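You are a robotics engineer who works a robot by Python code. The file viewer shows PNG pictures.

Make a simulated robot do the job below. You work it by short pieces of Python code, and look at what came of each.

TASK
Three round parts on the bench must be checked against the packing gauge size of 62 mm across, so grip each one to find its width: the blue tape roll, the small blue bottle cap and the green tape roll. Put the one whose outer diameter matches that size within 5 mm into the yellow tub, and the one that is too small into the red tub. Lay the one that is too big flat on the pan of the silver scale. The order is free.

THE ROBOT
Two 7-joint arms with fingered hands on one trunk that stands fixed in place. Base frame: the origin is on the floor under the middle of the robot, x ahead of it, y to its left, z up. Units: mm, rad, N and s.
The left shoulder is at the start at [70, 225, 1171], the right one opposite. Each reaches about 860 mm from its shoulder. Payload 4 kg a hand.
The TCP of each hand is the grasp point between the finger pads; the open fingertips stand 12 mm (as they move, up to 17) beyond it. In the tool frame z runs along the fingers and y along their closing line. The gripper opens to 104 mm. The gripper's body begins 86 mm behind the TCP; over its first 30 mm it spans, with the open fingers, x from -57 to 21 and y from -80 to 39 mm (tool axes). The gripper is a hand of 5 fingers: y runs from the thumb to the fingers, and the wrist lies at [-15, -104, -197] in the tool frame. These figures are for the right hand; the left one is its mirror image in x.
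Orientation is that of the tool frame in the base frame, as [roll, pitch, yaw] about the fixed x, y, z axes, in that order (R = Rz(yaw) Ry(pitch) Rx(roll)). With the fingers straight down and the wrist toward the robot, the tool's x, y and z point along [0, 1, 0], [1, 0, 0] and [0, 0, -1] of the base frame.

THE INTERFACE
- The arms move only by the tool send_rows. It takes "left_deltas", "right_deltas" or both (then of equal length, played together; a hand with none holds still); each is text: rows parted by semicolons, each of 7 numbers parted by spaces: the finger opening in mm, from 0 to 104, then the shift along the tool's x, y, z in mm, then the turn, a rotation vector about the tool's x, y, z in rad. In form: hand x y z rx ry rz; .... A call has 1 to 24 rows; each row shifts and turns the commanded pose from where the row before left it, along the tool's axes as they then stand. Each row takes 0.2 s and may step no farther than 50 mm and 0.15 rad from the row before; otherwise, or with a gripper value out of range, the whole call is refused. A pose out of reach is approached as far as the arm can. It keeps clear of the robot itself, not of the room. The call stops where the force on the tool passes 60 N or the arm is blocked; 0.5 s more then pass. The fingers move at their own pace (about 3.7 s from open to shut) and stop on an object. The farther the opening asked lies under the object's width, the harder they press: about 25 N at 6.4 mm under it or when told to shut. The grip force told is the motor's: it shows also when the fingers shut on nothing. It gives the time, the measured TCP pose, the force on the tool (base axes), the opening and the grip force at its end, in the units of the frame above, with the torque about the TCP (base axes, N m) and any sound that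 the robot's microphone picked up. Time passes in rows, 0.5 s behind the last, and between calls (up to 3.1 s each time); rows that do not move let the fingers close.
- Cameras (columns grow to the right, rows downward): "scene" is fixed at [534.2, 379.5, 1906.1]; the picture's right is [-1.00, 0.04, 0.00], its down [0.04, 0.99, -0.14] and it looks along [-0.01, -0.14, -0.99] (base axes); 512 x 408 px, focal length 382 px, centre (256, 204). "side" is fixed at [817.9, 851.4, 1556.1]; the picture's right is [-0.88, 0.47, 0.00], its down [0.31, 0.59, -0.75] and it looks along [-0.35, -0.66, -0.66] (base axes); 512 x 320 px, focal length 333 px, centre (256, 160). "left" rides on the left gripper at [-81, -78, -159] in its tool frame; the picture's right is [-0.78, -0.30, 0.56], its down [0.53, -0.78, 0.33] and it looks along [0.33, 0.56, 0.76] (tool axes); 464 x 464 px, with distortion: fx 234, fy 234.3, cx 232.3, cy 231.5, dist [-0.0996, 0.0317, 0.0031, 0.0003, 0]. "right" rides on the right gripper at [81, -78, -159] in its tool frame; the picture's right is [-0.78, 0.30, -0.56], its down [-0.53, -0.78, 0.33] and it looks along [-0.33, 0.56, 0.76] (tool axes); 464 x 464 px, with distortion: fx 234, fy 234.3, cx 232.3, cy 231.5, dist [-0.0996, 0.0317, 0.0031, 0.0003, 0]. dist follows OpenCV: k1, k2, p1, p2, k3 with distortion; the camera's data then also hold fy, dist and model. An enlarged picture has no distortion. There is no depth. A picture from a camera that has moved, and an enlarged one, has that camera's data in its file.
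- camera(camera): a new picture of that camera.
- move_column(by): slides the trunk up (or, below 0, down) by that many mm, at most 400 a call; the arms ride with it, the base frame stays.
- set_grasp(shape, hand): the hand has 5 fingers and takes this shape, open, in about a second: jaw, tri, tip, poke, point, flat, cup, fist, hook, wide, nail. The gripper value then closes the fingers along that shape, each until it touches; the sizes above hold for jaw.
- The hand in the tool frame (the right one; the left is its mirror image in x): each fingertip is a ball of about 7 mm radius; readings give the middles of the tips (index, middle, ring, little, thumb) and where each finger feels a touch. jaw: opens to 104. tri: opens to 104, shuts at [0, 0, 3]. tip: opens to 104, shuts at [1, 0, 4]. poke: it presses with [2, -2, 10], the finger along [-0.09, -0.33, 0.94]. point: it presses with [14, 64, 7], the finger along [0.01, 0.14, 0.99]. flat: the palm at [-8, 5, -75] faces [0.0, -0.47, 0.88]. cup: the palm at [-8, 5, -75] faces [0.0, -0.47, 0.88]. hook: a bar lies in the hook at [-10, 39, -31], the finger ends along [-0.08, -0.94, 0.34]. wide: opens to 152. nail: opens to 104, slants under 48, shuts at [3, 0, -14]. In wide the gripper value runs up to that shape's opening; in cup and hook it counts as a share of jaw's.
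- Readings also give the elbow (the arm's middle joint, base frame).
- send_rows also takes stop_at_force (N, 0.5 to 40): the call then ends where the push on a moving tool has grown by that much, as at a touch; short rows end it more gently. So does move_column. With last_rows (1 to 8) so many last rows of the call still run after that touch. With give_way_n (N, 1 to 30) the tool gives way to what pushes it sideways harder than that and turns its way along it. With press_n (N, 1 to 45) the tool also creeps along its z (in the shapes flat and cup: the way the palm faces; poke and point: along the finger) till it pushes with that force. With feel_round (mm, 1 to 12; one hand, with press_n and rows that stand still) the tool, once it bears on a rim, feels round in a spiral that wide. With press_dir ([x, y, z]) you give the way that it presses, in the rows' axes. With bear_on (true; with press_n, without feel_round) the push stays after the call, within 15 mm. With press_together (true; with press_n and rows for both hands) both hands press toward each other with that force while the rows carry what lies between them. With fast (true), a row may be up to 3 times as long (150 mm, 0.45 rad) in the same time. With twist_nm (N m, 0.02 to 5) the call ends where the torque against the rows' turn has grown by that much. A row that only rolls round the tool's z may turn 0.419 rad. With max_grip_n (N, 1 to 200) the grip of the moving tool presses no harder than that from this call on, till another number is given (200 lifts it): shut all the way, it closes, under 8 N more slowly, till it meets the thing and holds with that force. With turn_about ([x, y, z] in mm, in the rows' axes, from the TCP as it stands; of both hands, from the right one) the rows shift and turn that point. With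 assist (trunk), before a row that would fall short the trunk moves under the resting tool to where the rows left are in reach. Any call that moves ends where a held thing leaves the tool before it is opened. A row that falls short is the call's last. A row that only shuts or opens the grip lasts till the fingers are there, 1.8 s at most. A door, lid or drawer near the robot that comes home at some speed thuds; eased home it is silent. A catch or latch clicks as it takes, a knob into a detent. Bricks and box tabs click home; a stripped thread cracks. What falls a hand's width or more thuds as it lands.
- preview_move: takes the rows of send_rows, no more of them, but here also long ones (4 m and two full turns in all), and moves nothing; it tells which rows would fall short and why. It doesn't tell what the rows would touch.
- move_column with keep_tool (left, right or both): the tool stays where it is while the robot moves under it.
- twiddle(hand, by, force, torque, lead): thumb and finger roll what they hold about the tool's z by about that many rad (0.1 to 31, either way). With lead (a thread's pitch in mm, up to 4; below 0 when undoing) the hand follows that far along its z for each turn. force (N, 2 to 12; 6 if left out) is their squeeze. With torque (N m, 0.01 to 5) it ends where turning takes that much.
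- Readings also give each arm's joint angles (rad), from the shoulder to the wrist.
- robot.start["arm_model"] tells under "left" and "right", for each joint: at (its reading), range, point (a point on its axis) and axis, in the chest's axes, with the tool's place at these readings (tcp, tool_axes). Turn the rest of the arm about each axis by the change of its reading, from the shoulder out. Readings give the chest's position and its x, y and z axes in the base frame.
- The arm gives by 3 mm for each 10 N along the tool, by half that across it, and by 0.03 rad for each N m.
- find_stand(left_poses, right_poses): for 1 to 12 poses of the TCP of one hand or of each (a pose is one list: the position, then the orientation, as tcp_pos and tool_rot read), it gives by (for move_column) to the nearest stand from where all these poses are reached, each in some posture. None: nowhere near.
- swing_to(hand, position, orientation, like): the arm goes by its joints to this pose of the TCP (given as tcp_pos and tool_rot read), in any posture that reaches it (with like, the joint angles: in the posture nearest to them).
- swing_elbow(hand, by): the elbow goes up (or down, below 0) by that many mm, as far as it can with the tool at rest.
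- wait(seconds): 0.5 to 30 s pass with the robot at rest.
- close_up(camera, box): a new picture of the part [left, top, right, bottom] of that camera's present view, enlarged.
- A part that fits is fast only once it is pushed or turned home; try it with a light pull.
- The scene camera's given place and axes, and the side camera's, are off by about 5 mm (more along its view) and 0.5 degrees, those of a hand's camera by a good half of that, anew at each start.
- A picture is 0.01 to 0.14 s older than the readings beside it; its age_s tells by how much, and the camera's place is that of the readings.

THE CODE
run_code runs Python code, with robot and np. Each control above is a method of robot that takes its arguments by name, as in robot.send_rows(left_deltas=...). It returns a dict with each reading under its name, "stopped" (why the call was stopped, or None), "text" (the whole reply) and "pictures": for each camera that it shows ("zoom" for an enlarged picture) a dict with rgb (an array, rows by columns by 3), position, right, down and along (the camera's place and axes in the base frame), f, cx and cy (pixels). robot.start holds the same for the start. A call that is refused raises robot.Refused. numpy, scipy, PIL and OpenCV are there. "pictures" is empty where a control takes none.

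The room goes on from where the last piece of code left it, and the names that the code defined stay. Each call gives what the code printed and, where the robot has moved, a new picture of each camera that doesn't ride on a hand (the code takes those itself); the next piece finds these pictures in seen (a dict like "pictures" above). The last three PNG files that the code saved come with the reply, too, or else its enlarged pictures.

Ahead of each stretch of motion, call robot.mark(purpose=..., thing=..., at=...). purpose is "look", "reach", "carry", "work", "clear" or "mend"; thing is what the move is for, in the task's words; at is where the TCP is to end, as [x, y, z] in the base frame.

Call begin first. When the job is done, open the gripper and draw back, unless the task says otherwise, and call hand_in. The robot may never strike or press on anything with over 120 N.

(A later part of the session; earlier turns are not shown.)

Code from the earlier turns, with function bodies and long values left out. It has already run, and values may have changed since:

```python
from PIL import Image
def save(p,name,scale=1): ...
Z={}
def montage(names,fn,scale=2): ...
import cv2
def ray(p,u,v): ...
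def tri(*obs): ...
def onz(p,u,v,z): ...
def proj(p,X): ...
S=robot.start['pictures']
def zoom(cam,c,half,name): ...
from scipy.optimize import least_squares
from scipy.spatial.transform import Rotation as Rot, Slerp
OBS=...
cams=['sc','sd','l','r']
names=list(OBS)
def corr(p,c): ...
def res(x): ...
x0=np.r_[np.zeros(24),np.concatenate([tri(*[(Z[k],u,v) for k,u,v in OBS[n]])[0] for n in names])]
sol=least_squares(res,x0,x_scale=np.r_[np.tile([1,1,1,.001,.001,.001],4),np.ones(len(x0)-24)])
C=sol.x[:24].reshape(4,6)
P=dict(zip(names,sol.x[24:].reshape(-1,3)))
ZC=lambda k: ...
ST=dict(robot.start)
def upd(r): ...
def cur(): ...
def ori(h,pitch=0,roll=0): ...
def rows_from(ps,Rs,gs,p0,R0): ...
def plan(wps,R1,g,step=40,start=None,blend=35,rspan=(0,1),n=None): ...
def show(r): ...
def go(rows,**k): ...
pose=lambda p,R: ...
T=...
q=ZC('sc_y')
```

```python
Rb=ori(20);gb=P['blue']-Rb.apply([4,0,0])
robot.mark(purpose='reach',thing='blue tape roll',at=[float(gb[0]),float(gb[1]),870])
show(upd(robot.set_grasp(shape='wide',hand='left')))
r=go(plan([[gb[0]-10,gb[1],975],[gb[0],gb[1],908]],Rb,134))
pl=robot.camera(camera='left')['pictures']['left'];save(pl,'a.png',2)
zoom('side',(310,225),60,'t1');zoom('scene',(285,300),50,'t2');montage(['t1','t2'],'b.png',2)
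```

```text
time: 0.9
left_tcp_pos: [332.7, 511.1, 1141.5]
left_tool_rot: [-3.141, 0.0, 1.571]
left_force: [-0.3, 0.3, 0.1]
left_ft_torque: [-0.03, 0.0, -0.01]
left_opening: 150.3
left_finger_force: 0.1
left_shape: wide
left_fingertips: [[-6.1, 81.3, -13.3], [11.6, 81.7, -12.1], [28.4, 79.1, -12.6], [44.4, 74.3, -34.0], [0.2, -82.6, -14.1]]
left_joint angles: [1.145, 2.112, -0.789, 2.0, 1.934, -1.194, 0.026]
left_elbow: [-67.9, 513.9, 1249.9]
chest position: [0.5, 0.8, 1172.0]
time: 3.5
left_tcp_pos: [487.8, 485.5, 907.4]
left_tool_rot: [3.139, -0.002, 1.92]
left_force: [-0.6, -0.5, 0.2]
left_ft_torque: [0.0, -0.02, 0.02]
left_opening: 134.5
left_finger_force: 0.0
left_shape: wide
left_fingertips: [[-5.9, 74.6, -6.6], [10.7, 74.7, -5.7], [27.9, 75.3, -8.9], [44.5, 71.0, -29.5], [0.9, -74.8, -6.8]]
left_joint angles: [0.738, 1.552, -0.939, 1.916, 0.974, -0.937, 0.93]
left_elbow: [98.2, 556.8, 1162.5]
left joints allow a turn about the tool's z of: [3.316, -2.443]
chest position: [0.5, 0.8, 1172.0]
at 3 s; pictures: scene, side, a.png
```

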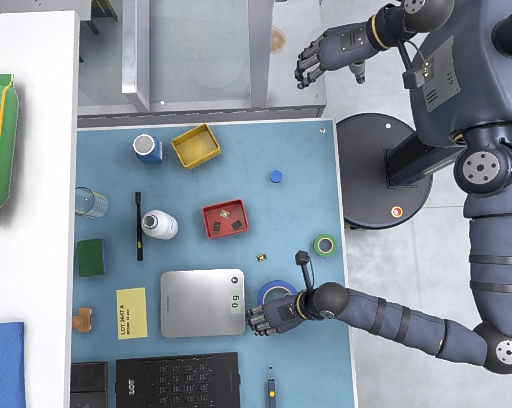

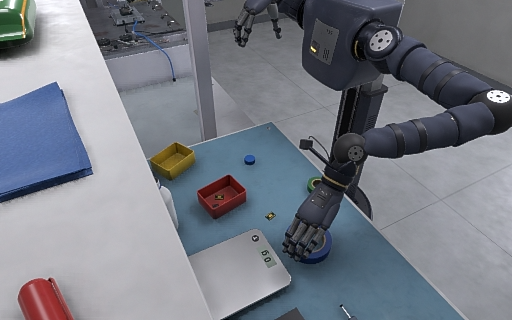

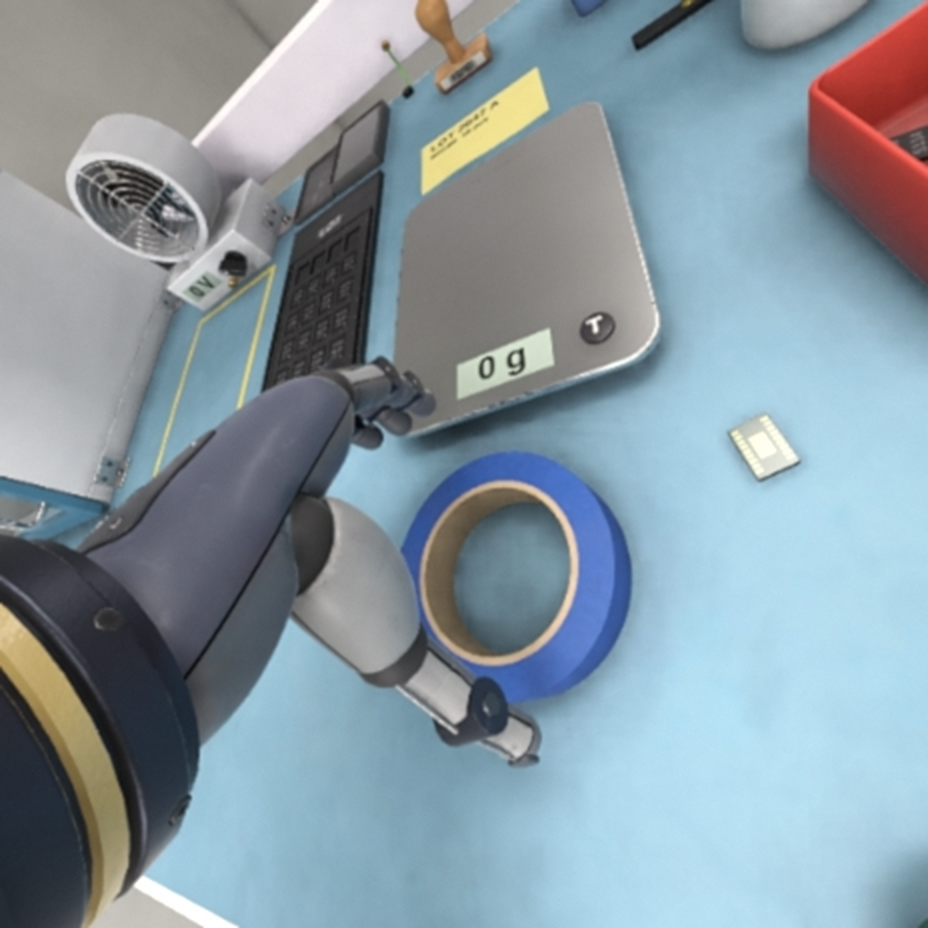

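```python
def overlay(p,curves,fn,scale=2):
    im=cv2.resize(np.asarray(p['rgb']).astype(np.uint8),None,fx=scale,fy=scale,interpolation=cv2.INTER_CUBIC)
    for c in curves:
        for X in c:
            u=proj(p,X)*scale;cv2.circle(im,(int(round(u[0])),int(round(u[1]))),2,(255,0,0),-1)
    Image.fromarray(im).save(fn)
circ=lambda c,r:[np.array(c)+[r*np.cos(t),r*np.sin(t),0] for t in np.linspace(0,2*np.pi,40)]
def tips():
    p,R=cur();return p+R.apply(ST['left_fingertips'])
q=zoom('left',(280,250),125,'t1')
overlay(q,[circ(P['blue'],56),circ(P['blue'],38),circ(P['blue']-[0,0,24.5],56),tips(),[P['T'],P['chip'],P['d1'],P['d2']]],'a.png')
print(tips().round(1))
print(tri((pl,299,163),(ZC('sc_s'),403,99),(ZC('sd_s'),315,46.5)),tri((pl,381.5,222),(ZC('sd_blue'),33,13),(ZC('r_s'),120,347)))
```

```text
[[559.9 505.5 914.2]
 [554.3 521.1 913.3]
 [549.  537.5 916.6]
 [539.2 551.5 937.2]
 [417.2 460.7 914. ]]
(array([597.2, 426.7, 878. ]), [0.7, 0.5, 0.3]) (array([523.2, 372.7, 861.7]), [0.7, 0.6, 0.3])
at 3 s; pictures: a.png
```

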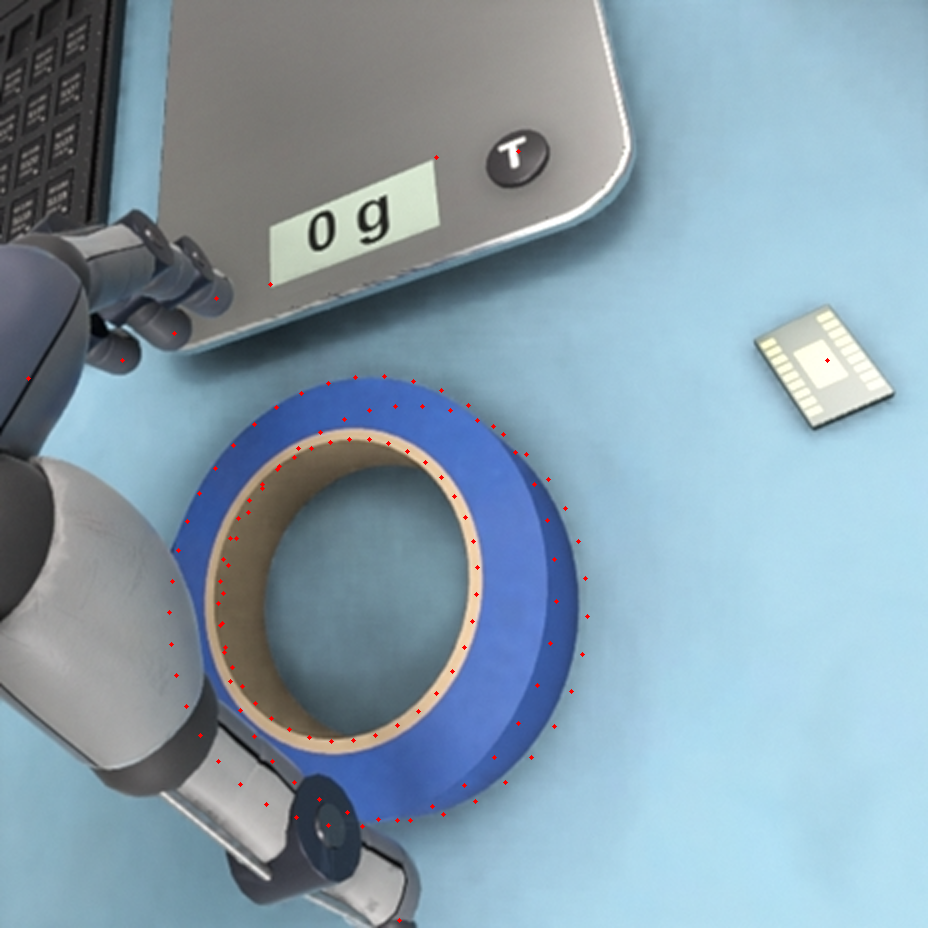

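```python
gb=np.array([484.8,490,0])-Rb.apply([4,0,0])
r=go(plan([[gb[0],gb[1],871]],Rb,128,step=15))
if not r['stopped'] and np.linalg.norm(r['left_force'])<4:
    r=go('95 0 0 0 0 0 0; 95 0 0 0 0 0 0',max_grip_n=14)
q=zoom('left',(250,250),125,'t1');save(q,'a.png',2)
zoom('side',(310,235),50,'t1');zoom('scene',(285,300),50,'t2');montage(['t1','t2'],'b.png',1)
```

```text
time: 5.0
left_tcp_pos: [486.6, 486.0, 873.4]
left_tool_rot: [3.139, -0.002, 1.92]
left_force: [0.4, 1.1, -0.2]
left_ft_torque: [0.0, -0.03, 0.01]
left_opening: 129.3
left_finger_force: 0.1
left_shape: wide
left_fingertips: [[-5.8, 70.4, -5.0], [10.3, 70.6, -3.4], [27.9, 71.7, -7.2], [43.7, 67.9, -26.5], [0.8, -71.2, -5.7]]
left_joint angles: [0.682, 1.527, -0.979, 1.894, 0.89, -0.866, 0.991]
left_elbow: [98.1, 555.1, 1152.6]
left joints allow a turn about the tool's z of: [3.316, -2.443]
chest position: [0.4, 0.7, 1172.0]
time: 6.3
left_tcp_pos: [485.9, 485.0, 875.0]
left_tool_rot: [-3.138, 0.001, 1.918]
left_force: [-3.0, -0.2, 5.8]
left_mean force: [-1.31, -0.6, 3.27]
left_ft_torque: [-0.01, 0.02, -0.04]
left_opening: 104.9
left_finger_force: 14.0
left_shape: wide
left_fingertips: [[-6.1, 60.2, 1.8], [11.0, 57.4, 4.2], [27.7, 54.5, 0.3], [43.3, 53.6, -17.4], [0.3, -63.6, 0.0]]
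left_touch: [[-6.6, 52.4, -9.8], [11.0, 52.5, 4.3], [25.6, 50.2, -0.2], -, [0.6, -56.1, -9.1]]
left_joint angles: [0.688, 1.529, -0.976, 1.894, 0.906, -0.874, 0.977]
left_elbow: [98.0, 553.9, 1157.4]
left joints allow a turn about the tool's z of: [3.316, -2.443]
chest position: [-0.2, -0.8, 1171.4]
at 6 s; pictures: scene, side, a.png, b.png
```

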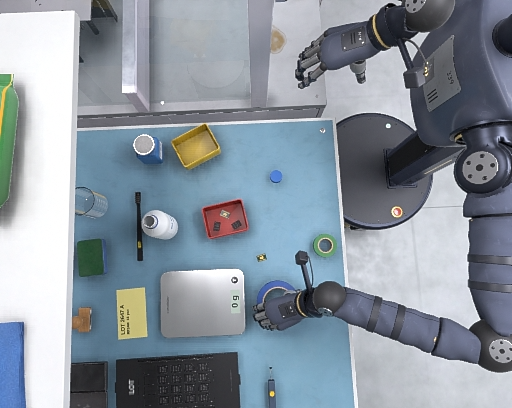

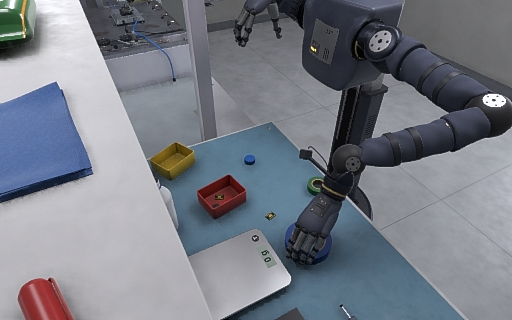

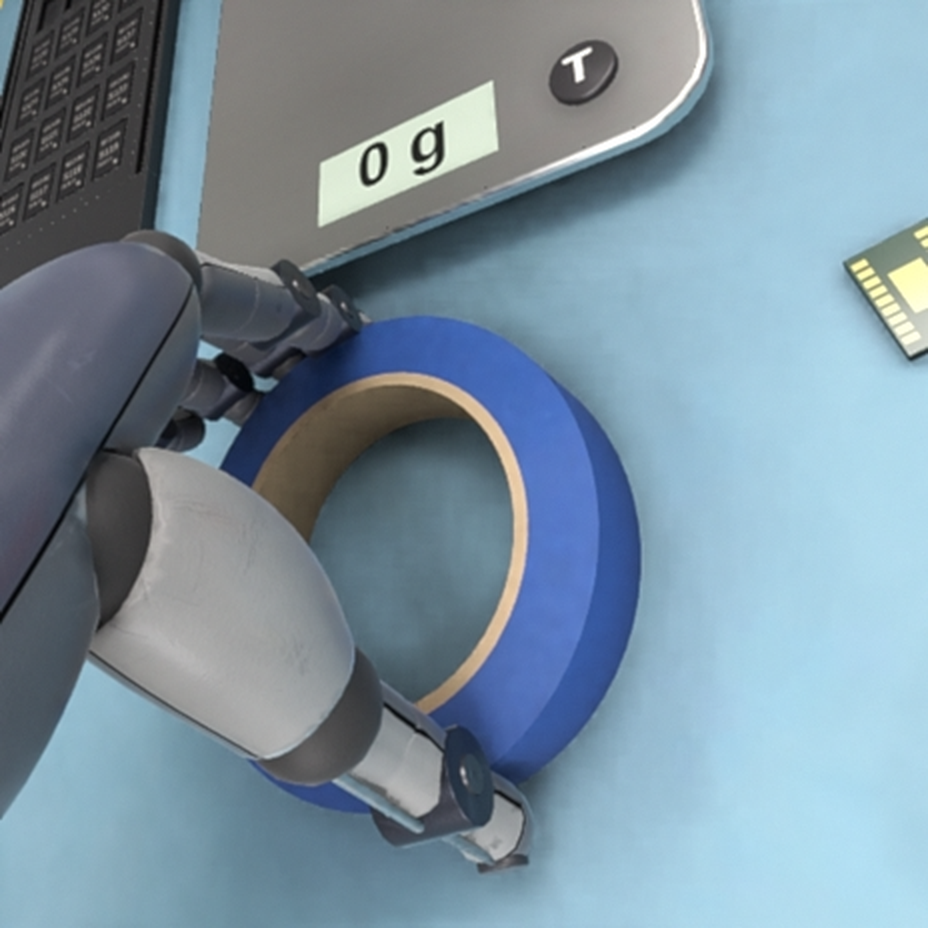

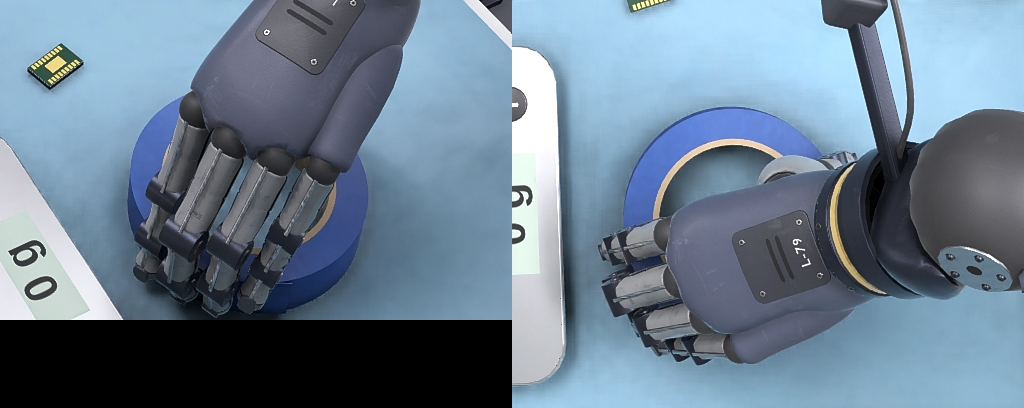

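```python
robot.mark(purpose='carry',thing='blue tape roll',at=[692,479,893])
p,R=cur()
r=go(plan([p+[0,0,30],p+[15,0,50]],Rb,95,step=16,blend=15))
q=zoom('left',(250,250),125,'t1');save(q,'a.png',2)
zoom('side',(310,225),50,'t1');zoom('scene',(275,300),50,'t2');montage(['t1','t2'],'b.png',1)
```

```text
time: 8.0
left_tcp_pos: [500.8, 487.2, 922.3]
left_tool_rot: [-3.139, -0.001, 1.919]
left_force: [-0.2, -0.4, -1.2]
left_ft_torque: [0.0, 0.03, 0.02]
left_opening: 105.6
left_finger_force: 14.1
left_shape: wide
left_fingertips: [[-6.1, 61.2, 2.4], [10.3, 58.6, 4.3], [27.7, 54.5, 0.3], [43.3, 53.6, -17.4], [0.3, -63.4, 0.0]]
left_touch: [[-5.1, 54.1, -9.9], [10.6, 53.3, 4.8], [26.0, 50.3, -0.7], -, [0.3, -54.7, -9.1]]
left_joint angles: [0.764, 1.513, -0.894, 1.878, 1.012, -0.998, 0.869]
left_elbow: [104.1, 555.3, 1157.2]
left joints allow a turn about the tool's z of: [3.316, -2.443]
chest position: [0.3, -0.3, 1171.8]
at 8 s; pictures: scene, side, a.png, b.png
```

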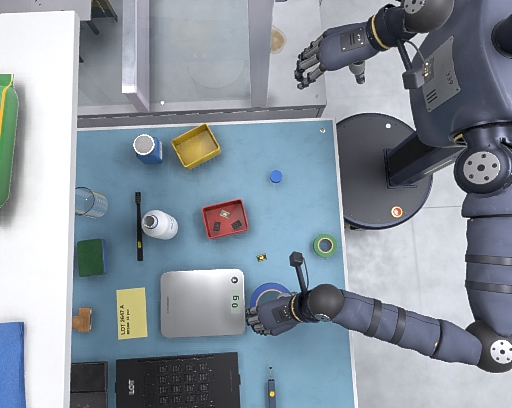

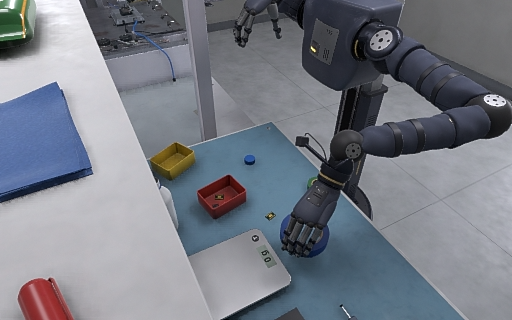

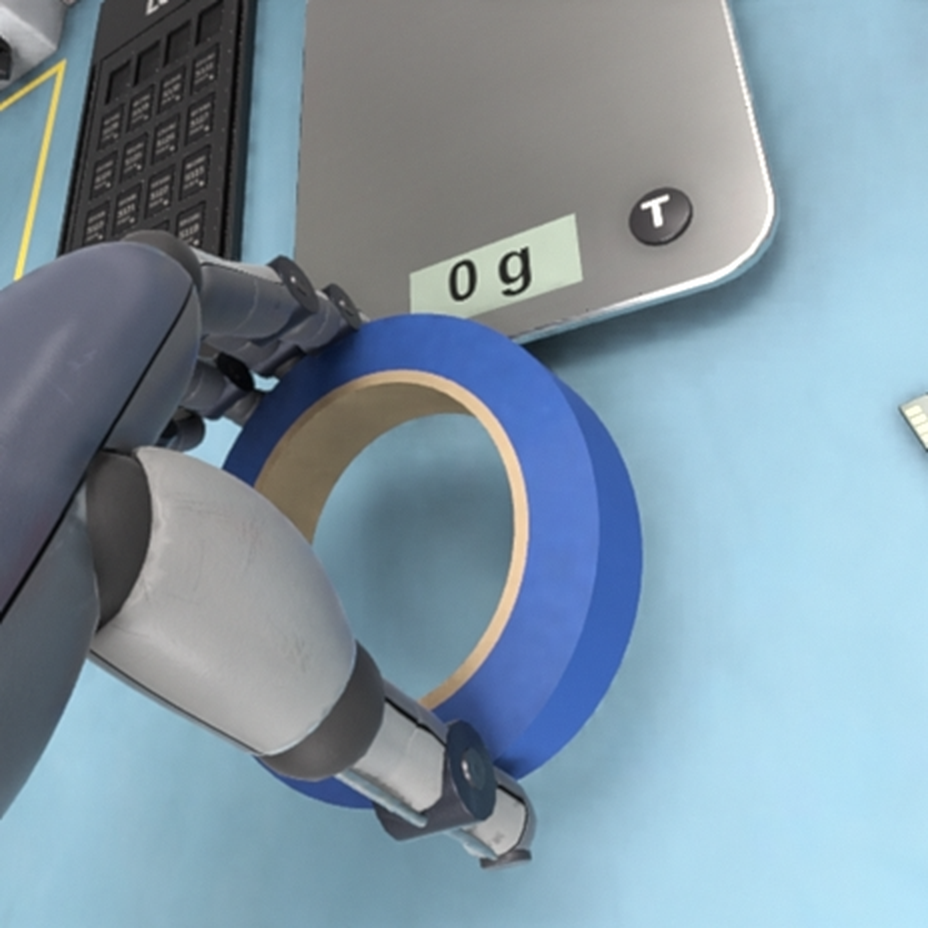

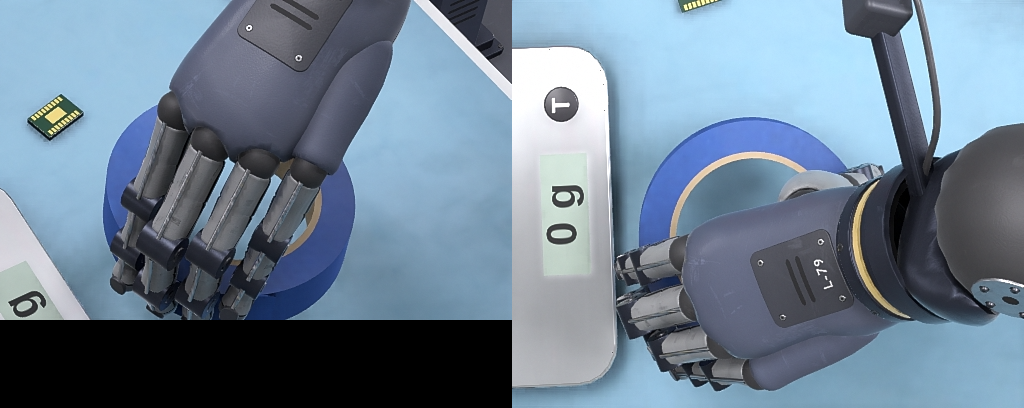

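```python
r=go(plan([[690,480,925],[690,480,899]],Rb,95,step=32,blend=25))
if not r['stopped']:
    r=go('; '.join(['95 0 0 2 0 0 0']*7),stop_at_force=2.5)
q=zoom('left',(250,250),140,'t1');save(q,'a.png',2)
```

```text
time: 10.2
left_tcp_pos: [691.6, 480.8, 899.3]
left_tool_rot: [3.135, 0.004, 1.922]
left_force: [-0.9, -0.4, -1.0]
left_ft_torque: [-0.05, 0.0, -0.03]
left_opening: 105.7
left_finger_force: 13.7
left_shape: wide
left_fingertips: [[-6.1, 61.2, 2.4], [10.9, 57.6, 4.6], [26.3, 55.6, -0.2], [43.3, 53.6, -17.4], [0.9, -64.1, 0.2]]
left_touch: [[-5.1, 54.0, -10.4], [10.2, 54.0, 5.4], [26.4, 50.3, 0.2], -, [0.9, -55.6, -7.3]]
left_joint angles: [1.087, 0.864, -0.908, 1.066, 0.874, -1.07, 0.497]
left_elbow: [276.0, 468.9, 1076.6]
left joints allow a turn about the tool's z of: [0.873, -1.222]
chest position: [0.2, -0.3, 1171.8]
time: 11.7
left_tcp_pos: [689.8, 480.4, 894.8]
left_tool_rot: [3.135, 0.004, 1.923]
left_force: [0.6, -0.5, 0.1]
left_ft_torque: [0.03, -0.02, -0.03]
left_opening: 105.6
left_finger_force: 14.4
left_shape: wide
left_fingertips: [[-6.1, 61.2, 2.4], [10.9, 57.1, 4.8], [26.3, 55.6, -0.2], [43.3, 53.6, -17.4], [0.9, -64.1, 0.2]]
left_touch: [[-4.9, 52.2, -9.5], [10.2, 52.6, 4.7], [26.0, 50.1, -0.1], -, [1.5, -54.7, -8.9]]
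left_joint angles: [1.079, 0.862, -0.906, 1.066, 0.871, -1.063, 0.501]
left_elbow: [274.2, 465.8, 1075.8]
left joints allow a turn about the tool's z of: [0.873, -1.222]
chest position: [0.1, -0.5, 1171.7]
stopped in row 5 (left hand): the force on the tool changed by as much as was asked; the commanded pose now lies on the row's line, as far along as the tool got
at 12 s; pictures: scene, side, a.png
```

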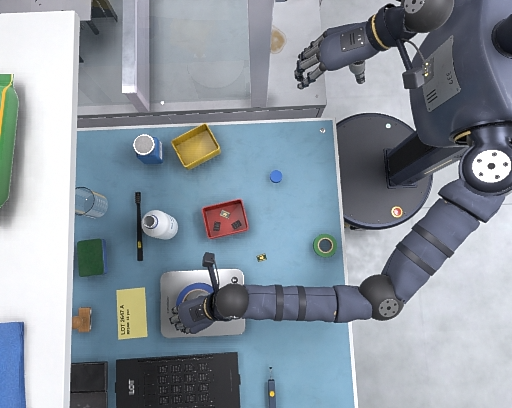

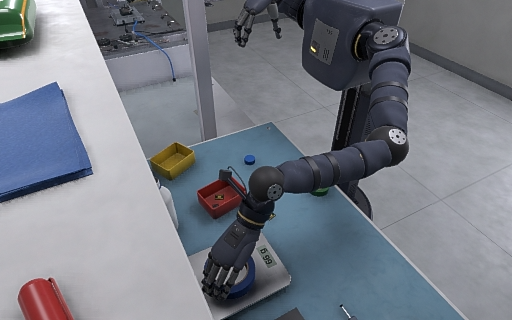

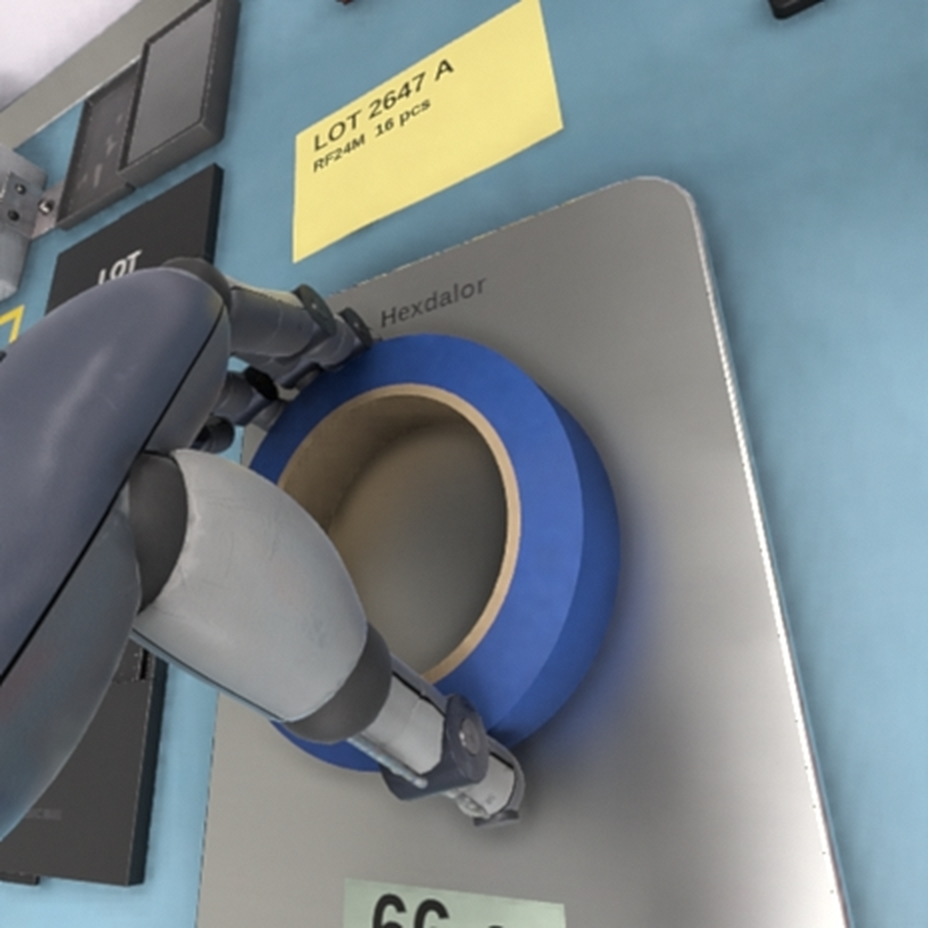

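```python
p,R=cur()
robot.mark(purpose='clear',thing='blue tape roll',at=[float(p[0]),float(p[1]),945])
r=go('126 0 0 0 0 0 0')
Rg=ori(10);gg=P['green']-Rg.apply([1.5,0,0])
if r['left_opening']>120:
    robot.mark(purpose='reach',thing='green tape roll',at=[float(gg[0]),float(gg[1]),874])
    rows=plan([p+[0,0,70],[gg[0],gg[1],955],[gg[0],gg[1],910]],Rg,lambda t:126 if t<.25 else 104,step=38,blend=38,rspan=(.15,.9))
    print(robot.preview_move(left_deltas=rows)['text'])
    r=go(rows)
    show(upd(robot.set_grasp(shape='tri',hand='left')))
q=zoom('left',(250,250),125,'t0');overlay(q,[circ(P['green'],31),tips()],'a.png')
zoom('side',(320,165),50,'t1');zoom('scene',(325,245),50,'t2');zoom('scene',(203,303),55,'t3');montage(['t1','t2','t3'],'b.png',1)
save(robot.camera(camera='right')['pictures']['right'],'c.png',2)
```

```text
time: 13.2
left_tcp_pos: [689.8, 480.7, 895.0]
left_tool_rot: [3.136, 0.003, 1.923]
left_force: [-0.4, 0.1, -0.4]
left_mean force: [-0.03, 0.05, -0.15]
left_ft_torque: [0.0, -0.02, 0.02]
left_opening: 125.6
left_finger_force: 0.0
left_shape: wide
left_fingertips: [[-6.2, 70.8, -4.3], [11.5, 69.7, -3.4], [27.8, 71.4, -5.8], [42.1, 64.9, -25.0], [0.0, -70.3, -3.9]]
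left_joint angles: [1.077, 0.864, -0.906, 1.068, 0.869, -1.061, 0.501]
left_elbow: [277.3, 465.9, 1076.5]
left joints allow a turn about the tool's z of: [0.873, -1.222]
chest position: [0.1, -0.5, 1171.8]
left hand would fall short: row 12 (row 12: joint 4 at its end (1 is at the shoulder); short by 21.0 mm and 0.0 rad; the last pose is in reach with the trunk moved by 50.0 mm; with assist the robot looks for a place from which the rows are in reach)
left fingertips at the last pose, as now bent (base frame): [[423.0, 350.0, 915.0], [420.0, 367.0, 914.0], [418.0, 384.0, 917.0], [410.0, 396.0, 936.0], [284.0, 332.0, 915.0]]
time: 16.1
left_tcp_pos: [376.8, 352.3, 953.2]
left_tool_rot: [-3.141, -0.003, 1.756]
left_force: [0.9, -0.7, 0.0]
left_ft_torque: [0.0, 0.0, 0.0]
left_opening: 98.2
left_finger_force: 0.0
left_shape: wide
left_fingertips: [[-6.1, 58.1, 3.2], [10.7, 59.2, 2.8], [28.1, 59.6, -0.3], [42.4, 56.4, -19.8], [-0.8, -59.1, 2.6]]
left_joint angles: [0.749, 1.766, -0.915, 2.513, 0.915, -1.063, 1.21]
left_elbow: [48.3, 551.1, 1213.5]
left hand out of reach, approached as far as the arm can: row 12 (row 12: joint 4 at its end (1 is at the shoulder); short by 20.0 mm and 0.0 rad)
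left joints allow a turn about the tool's z of: [4.014, 0.0]
chest position: [0.5, -0.3, 1171.5]
time: 17.0
left_tcp_pos: [376.6, 352.2, 953.7]
left_tool_rot: [-3.141, -0.003, 1.756]
left_force: [0.2, -0.2, -0.6]
left_ft_torque: [0.0, -0.01, -0.01]
left_opening: 96.3
left_finger_force: 0.1
left_shape: tri
left_fingertips: [[-10.0, 59.9, 2.9], [9.4, 59.6, 4.3], [25.1, -6.8, -49.9], [36.9, -10.0, -55.7], [0.3, -59.4, 0.8]]
left_joint angles: [0.75, 1.765, -0.915, 2.512, 0.918, -1.065, 1.206]
left_elbow: [48.3, 551.1, 1213.5]
chest position: [-0.1, -0.6, 1171.5]
at 18 s; pictures: scene, side, a.png, b.png, c.png
```

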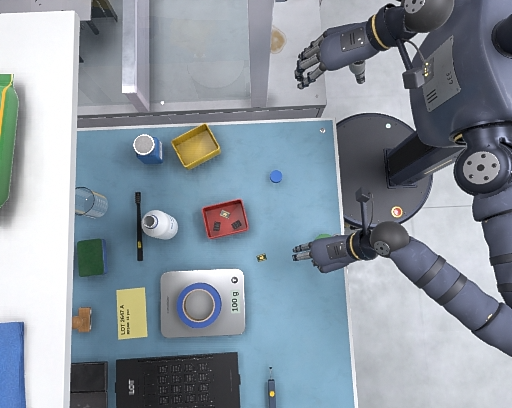

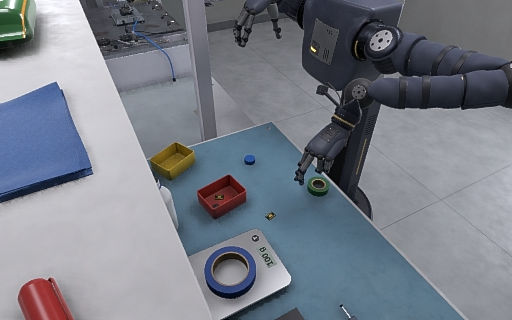

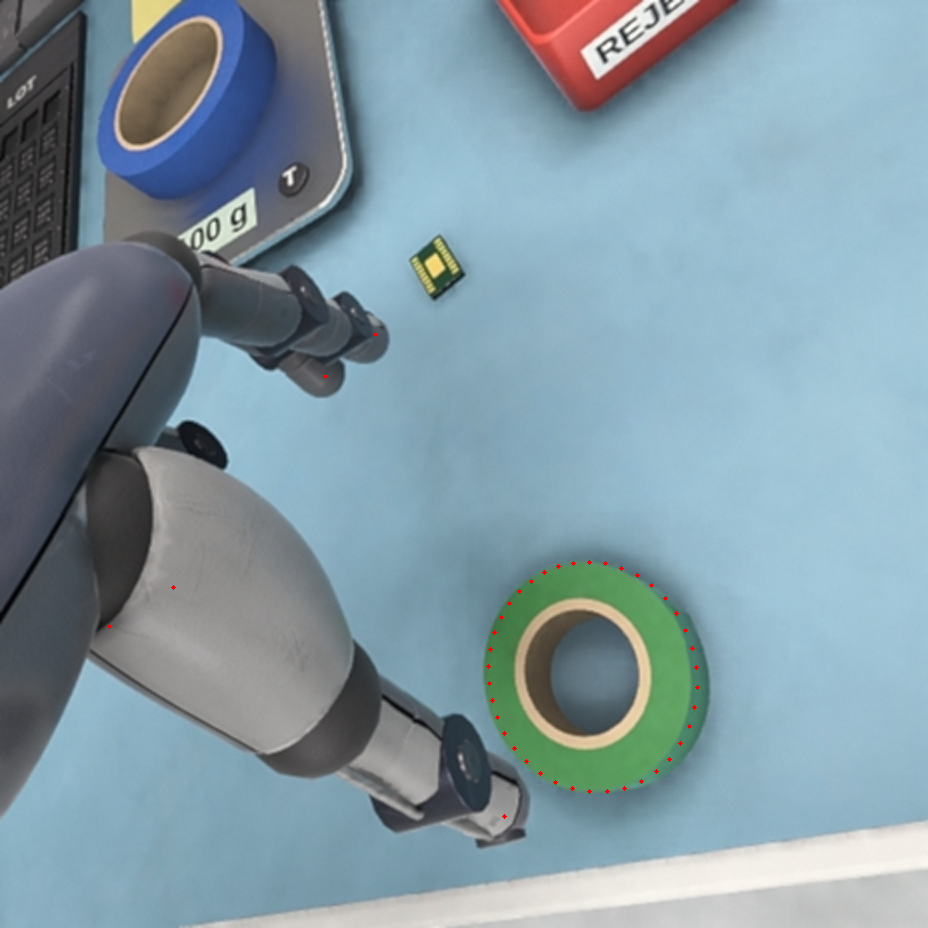

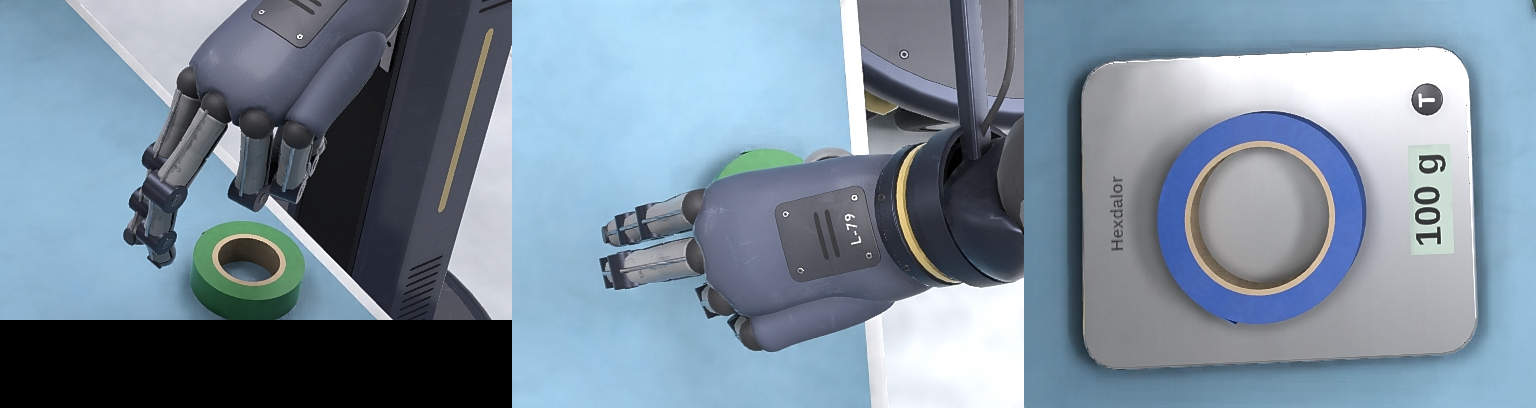

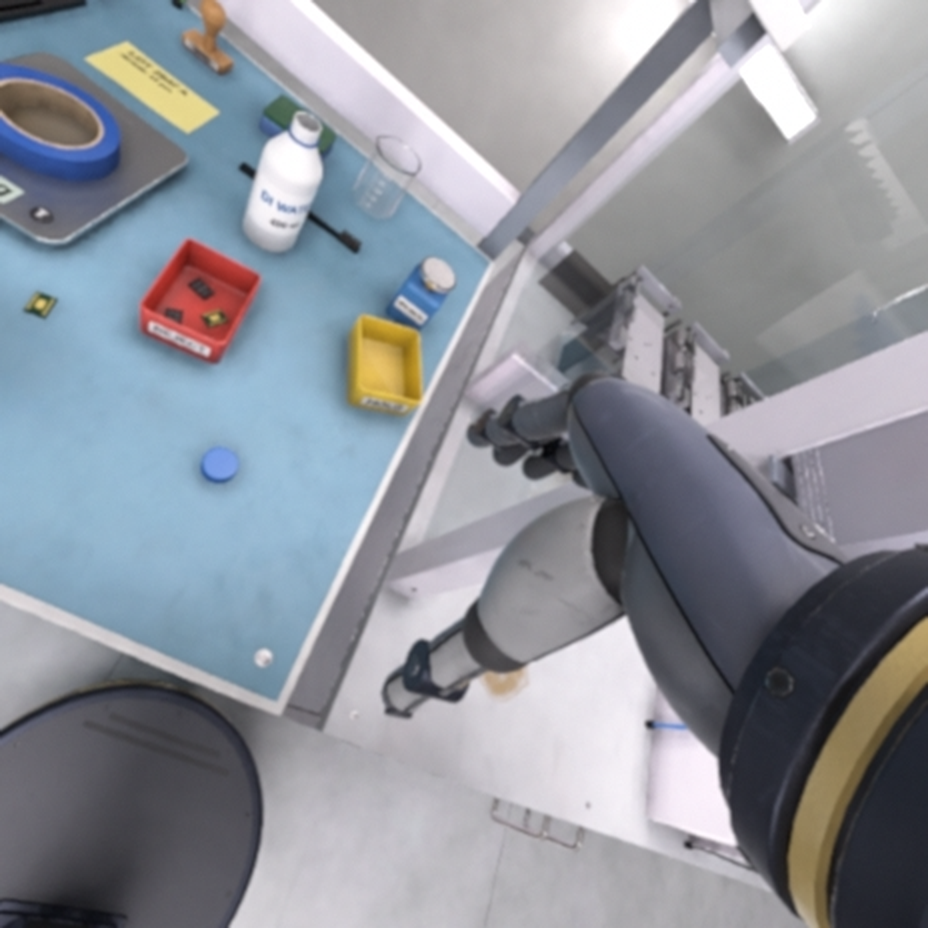

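```python
def cz(k,cam): return corr(Z[k],C[cams.index(cam)])
p,R=cur()
tl=lambda X:R.inv().apply(np.array(X)-p).round(1)
for n,a,b in [('iMCP',(183,80),(183,203)),('iPIP',(155,158),(133,220)),('mMCP',(213,106),(182,258)),('mPIP',(165,193),(103,272)),('rMCP',(256,123),(205,297)),('rPIP',(250,195),(197,298)),('lMCP',(297,135),(240,335)),('lPIP',(290,190),(227,328))]:
    X,e=tri((cz('t1','sd'),*a),(cz('t2','sc'),*b));print(n,tl(X),e)
# thumb and index joints from the hand camera, on planes of constant tool x
def onx(q,u,v,x):
    o,d=ray(q,u,v);o=R.inv().apply(o-p);d=R.inv().apply(d);return (o+d*(x-o[0])/d[0]).round(1)
for n,uv,x in [('iPIP',(303,292),-16),('iDIP',(352,315),-17),('tIP',(466,762),-10),('tMCP',(345,735),-8)]:
    print(n,onx(Z['t0'],uv[0]/2,uv[1]/2,x))
print('green',onz(Z['t0'],584/2,673/2,877),tri((Z['t0'],584/2,673/2),(ZC('sd_green'),259.5,151.5),(ZC('sc_green'),259,209)))
for h in (10,0,-10,-20):
    print(h,robot.preview_move(left_deltas=plan([[353,347,905],[352,347,876]],ori(h),86,step=18))['text'])
```

```text
iMCP [-11.9  35.  -77.2] [0.7, 0.7]
iPIP [ -9.3  53.1 -38. ] [0.2, 0.2]
mMCP [ 12.2  41.  -79.7] [0.5, 0.5]
mPIP [ 12.2  71.  -40.5] [2.6, 2.6]
rMCP [ 32.   34.2 -78.6] [1.9, 1.9]
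rPIP [ 33.3  31.2 -31.2] [1.7, 1.7]
lMCP [ 50.5  24.2 -78.4] [0.6, 0.6]
lPIP [ 49.3  22.4 -41.2] [2.0, 2.0]
iPIP [-16.   45.4 -39.3]
iDIP [-17.   47.6 -21.7]
tIP [-10.  -52.9 -26.1]
tMCP [ -8.  -48.1 -54.9]
green [351.6 347.1 877. ] (array([351.9, 346.7, 877. ]), [0.5, 0.3, 0.3])
10 left hand would fall short: row 2, 3 (row 2: joint 4 at its end (1 is at the shoulder); short by 12.0 mm and 0.0 rad; another posture of the arm reaches the last pose; with assist the robot looks for a place from which the rows are in reach)
left fingertips at the last pose, as now bent (base frame): [[411.0, 349.0, 870.0], [408.0, 366.0, 869.0], [339.0, 371.0, 928.0], [337.0, 382.0, 935.0], [293.0, 338.0, 871.0]]
0 left hand would fall short: row 3 (row 3: joint 4 at its end (1 is at the shoulder); short by 18.0 mm and 0.035 rad; another posture of the arm reaches the last pose; with assist the robot looks for a place from which the rows are in reach)
left fingertips at the last pose, as now bent (base frame): [[410.0, 339.0, 870.0], [410.0, 356.0, 869.0], [343.0, 373.0, 928.0], [343.0, 384.0, 935.0], [292.0, 348.0, 871.0]]
-10 every row is in reach
left fingertips at the last pose, as now bent (base frame): [[408.0, 329.0, 870.0], [411.0, 345.0, 869.0], [348.0, 374.0, 928.0], [350.0, 385.0, 935.0], [293.0, 358.0, 871.0]]
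-20 every row is in reach
left fingertips at the last pose, as now bent (base frame): [[404.0, 319.0, 870.0], [409.0, 335.0, 869.0], [353.0, 374.0, 928.0], [356.0, 385.0, 935.0], [296.0, 368.0, 871.0]]
at 20 s; pictures: scene, side
```

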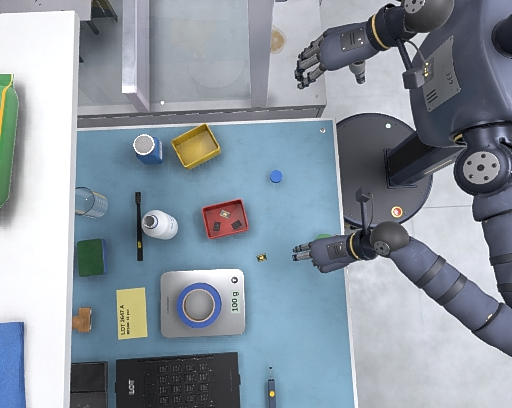

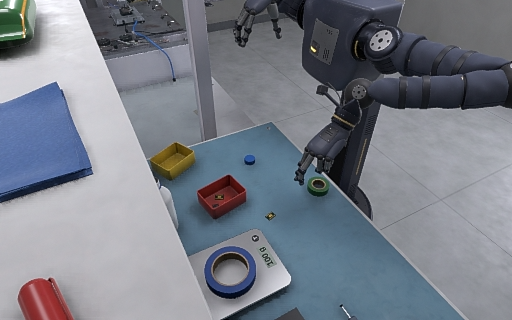

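```python
for h in (-15,-25,-35):
    print(h,robot.preview_move(left_deltas=plan([[353,346,905],[352,346.5,873]],ori(h,0,12),84,step=18,rspan=(0,.7)))['text'])
print(robot.find_stand(left_poses=[pose([689,64,877],ori(-4,0,12)),pose([689,64,950],ori(-4,0,12)),pose([352,347,873],ori(-25,0,12))])['text'])
```

```text
-15 left hand would fall short: row 2, 3 (row 2: joint 4 at its end (1 is at the shoulder); short by 6.0 mm and 0.035 rad; another posture of the arm reaches the last pose; with assist the robot looks for a place from which the rows are in reach)
left fingertips at the last pose, as now bent (base frame): [[406.0, 324.0, 865.0], [411.0, 340.0, 867.0], [347.0, 362.0, 929.0], [350.0, 371.0, 938.0], [294.0, 363.0, 868.0]]
-25 every row is in reach
left fingertips at the last pose, as now bent (base frame): [[401.0, 315.0, 865.0], [408.0, 330.0, 868.0], [350.0, 363.0, 929.0], [354.0, 372.0, 938.0], [298.0, 373.0, 868.0]]
-35 every row is in reach
left fingertips at the last pose, as now bent (base frame): [[395.0, 307.0, 865.0], [404.0, 321.0, 868.0], [352.0, 363.0, 929.0], [358.0, 371.0, 938.0], [303.0, 382.0, 868.0]]
by: 0.0
at 22 s; pictures: scene, side
```

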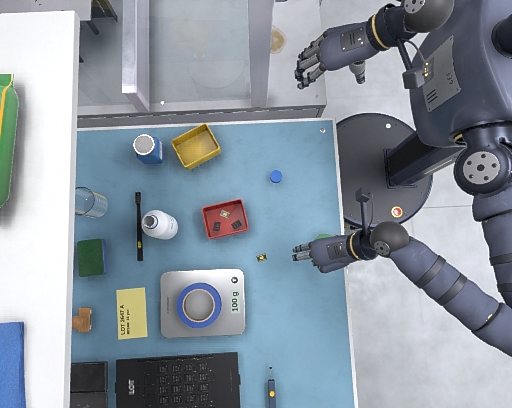

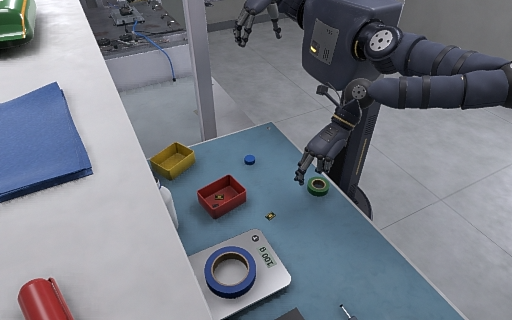

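```python
Rg=ori(-30,0,12)
robot.mark(purpose='reach',thing='green tape roll',at=[352,347,873])
show(upd(robot.set_grasp(shape='tip',hand='left')))
r=go(plan([[354,347,912],[352,347,897]],Rg,84,step=18,rspan=(0,.9)))
print(tips().round(1))
q=zoom('left',(250,250),110,'t0');overlay(q,[circ(P['green'],31),tips()],'a.png')
zoom('side',(320,172),45,'t1');zoom('scene',(325,245),45,'t2');montage(['t1','t2'],'b.png',2)
```

```text
time: 23.3
left_tcp_pos: [376.7, 352.3, 953.6]
left_tool_rot: [-3.141, -0.003, 1.756]
left_force: [0.2, -0.1, 0.0]
left_ft_torque: [0.02, 0.02, 0.01]
left_opening: 97.0
left_finger_force: 0.0
left_shape: tip
left_fingertips: [[-0.1, 58.5, 3.3], [9.1, -3.1, -41.6], [24.9, -8.3, -55.4], [36.1, -7.9, -62.1], [0.3, -59.4, 0.8]]
left_joint angles: [0.75, 1.765, -0.915, 2.512, 0.918, -1.065, 1.206]
left_elbow: [48.3, 551.1, 1213.5]
chest position: [0.0, -0.5, 1171.5]
time: 25.7
left_tcp_pos: [351.5, 348.4, 891.6]
left_tool_rot: [-3.141, -0.206, 1.042]
left_force: [-0.7, 0.2, -0.8]
left_ft_torque: [0.0, 0.01, -0.05]
left_opening: 86.7
left_finger_force: 0.1
left_shape: tip
left_fingertips: [[-0.9, 40.7, 6.5], [9.2, -4.5, -48.2], [24.3, -7.4, -55.7], [35.4, -8.0, -63.1], [-0.2, -42.2, 4.3]]
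left_joint angles: [0.599, 1.859, -1.115, 2.47, 0.737, -0.538, 0.564]
left_elbow: [35.4, 546.3, 1240.5]
left joints allow a turn about the tool's z of: [0.175, 0.0]
chest position: [-0.1, -0.6, 1171.6]
[[386.9 328.3 885. ]
 [347.2 349.9 940.7]
 [351.4 362.8 951.1]
 [355.6 371.2 960.6]
 [315.4 370.3 887.4]]
at 26 s; pictures: scene, side, a.png
```

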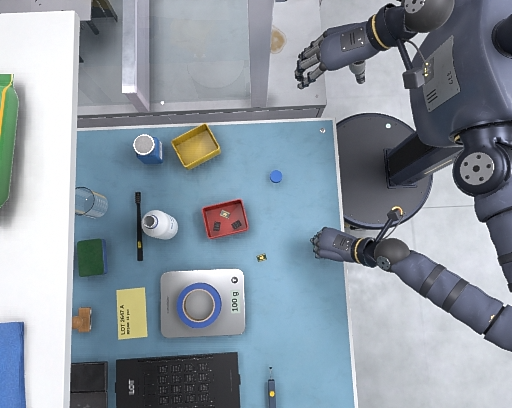

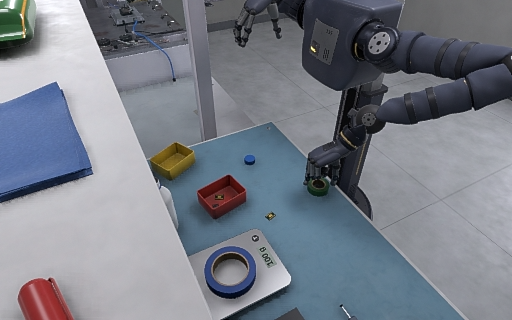

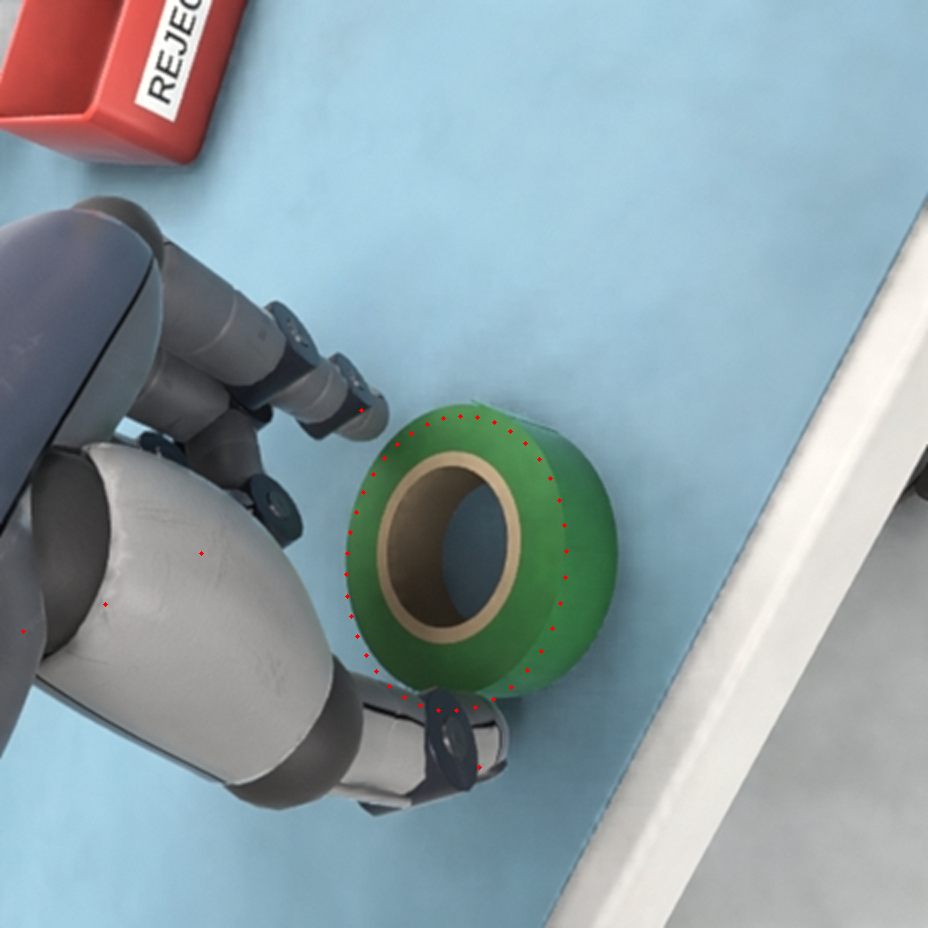

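```python
c=robot.camera(camera='left');print(c['text'],c.keys())
if 'left_fingertips' not in c: show(upd(robot.wait(seconds=0.5)))
else: upd(c)
print(tips().round(1))
q=zoom('left',(250,250),110,'t0');overlay(q,[circ(P['green'],31),tips()],'a.png')
zoom('side',(320,172),45,'t1');zoom('scene',(325,245),45,'t2');montage(['t1','t2'],'b.png',1)
```

```text
taken dict_keys(['stopped', 'text', 'taken', 'pictures'])
time: 26.2
left_tcp_pos: [351.7, 348.4, 891.7]
left_tool_rot: [-3.141, -0.206, 1.042]
left_force: [0.1, -0.4, -0.5]
left_mean force: [-0.01, 0.41, 0.03]
left_ft_torque: [-0.03, 0.02, 0.0]
left_opening: 77.5
left_finger_force: 0.1
left_shape: tip
left_fingertips: [[-0.4, 46.6, 4.7], [8.9, -4.0, -46.5], [23.6, -7.2, -55.4], [37.5, -7.9, -62.6], [-0.9, -47.5, 3.6]]
left_joint angles: [0.599, 1.859, -1.115, 2.47, 0.738, -0.538, 0.564]
left_elbow: [35.4, 546.3, 1240.5]
chest position: [0.0, -0.5, 1171.6]
[[392.2 325.4 887. ]
 [347.9 349.7 939. ]
 [351.4 362.2 950.8]
 [357.  373.  960.7]
 [310.6 372.2 888. ]]
at 26 s; pictures: scene, side, a.png, b.png
```

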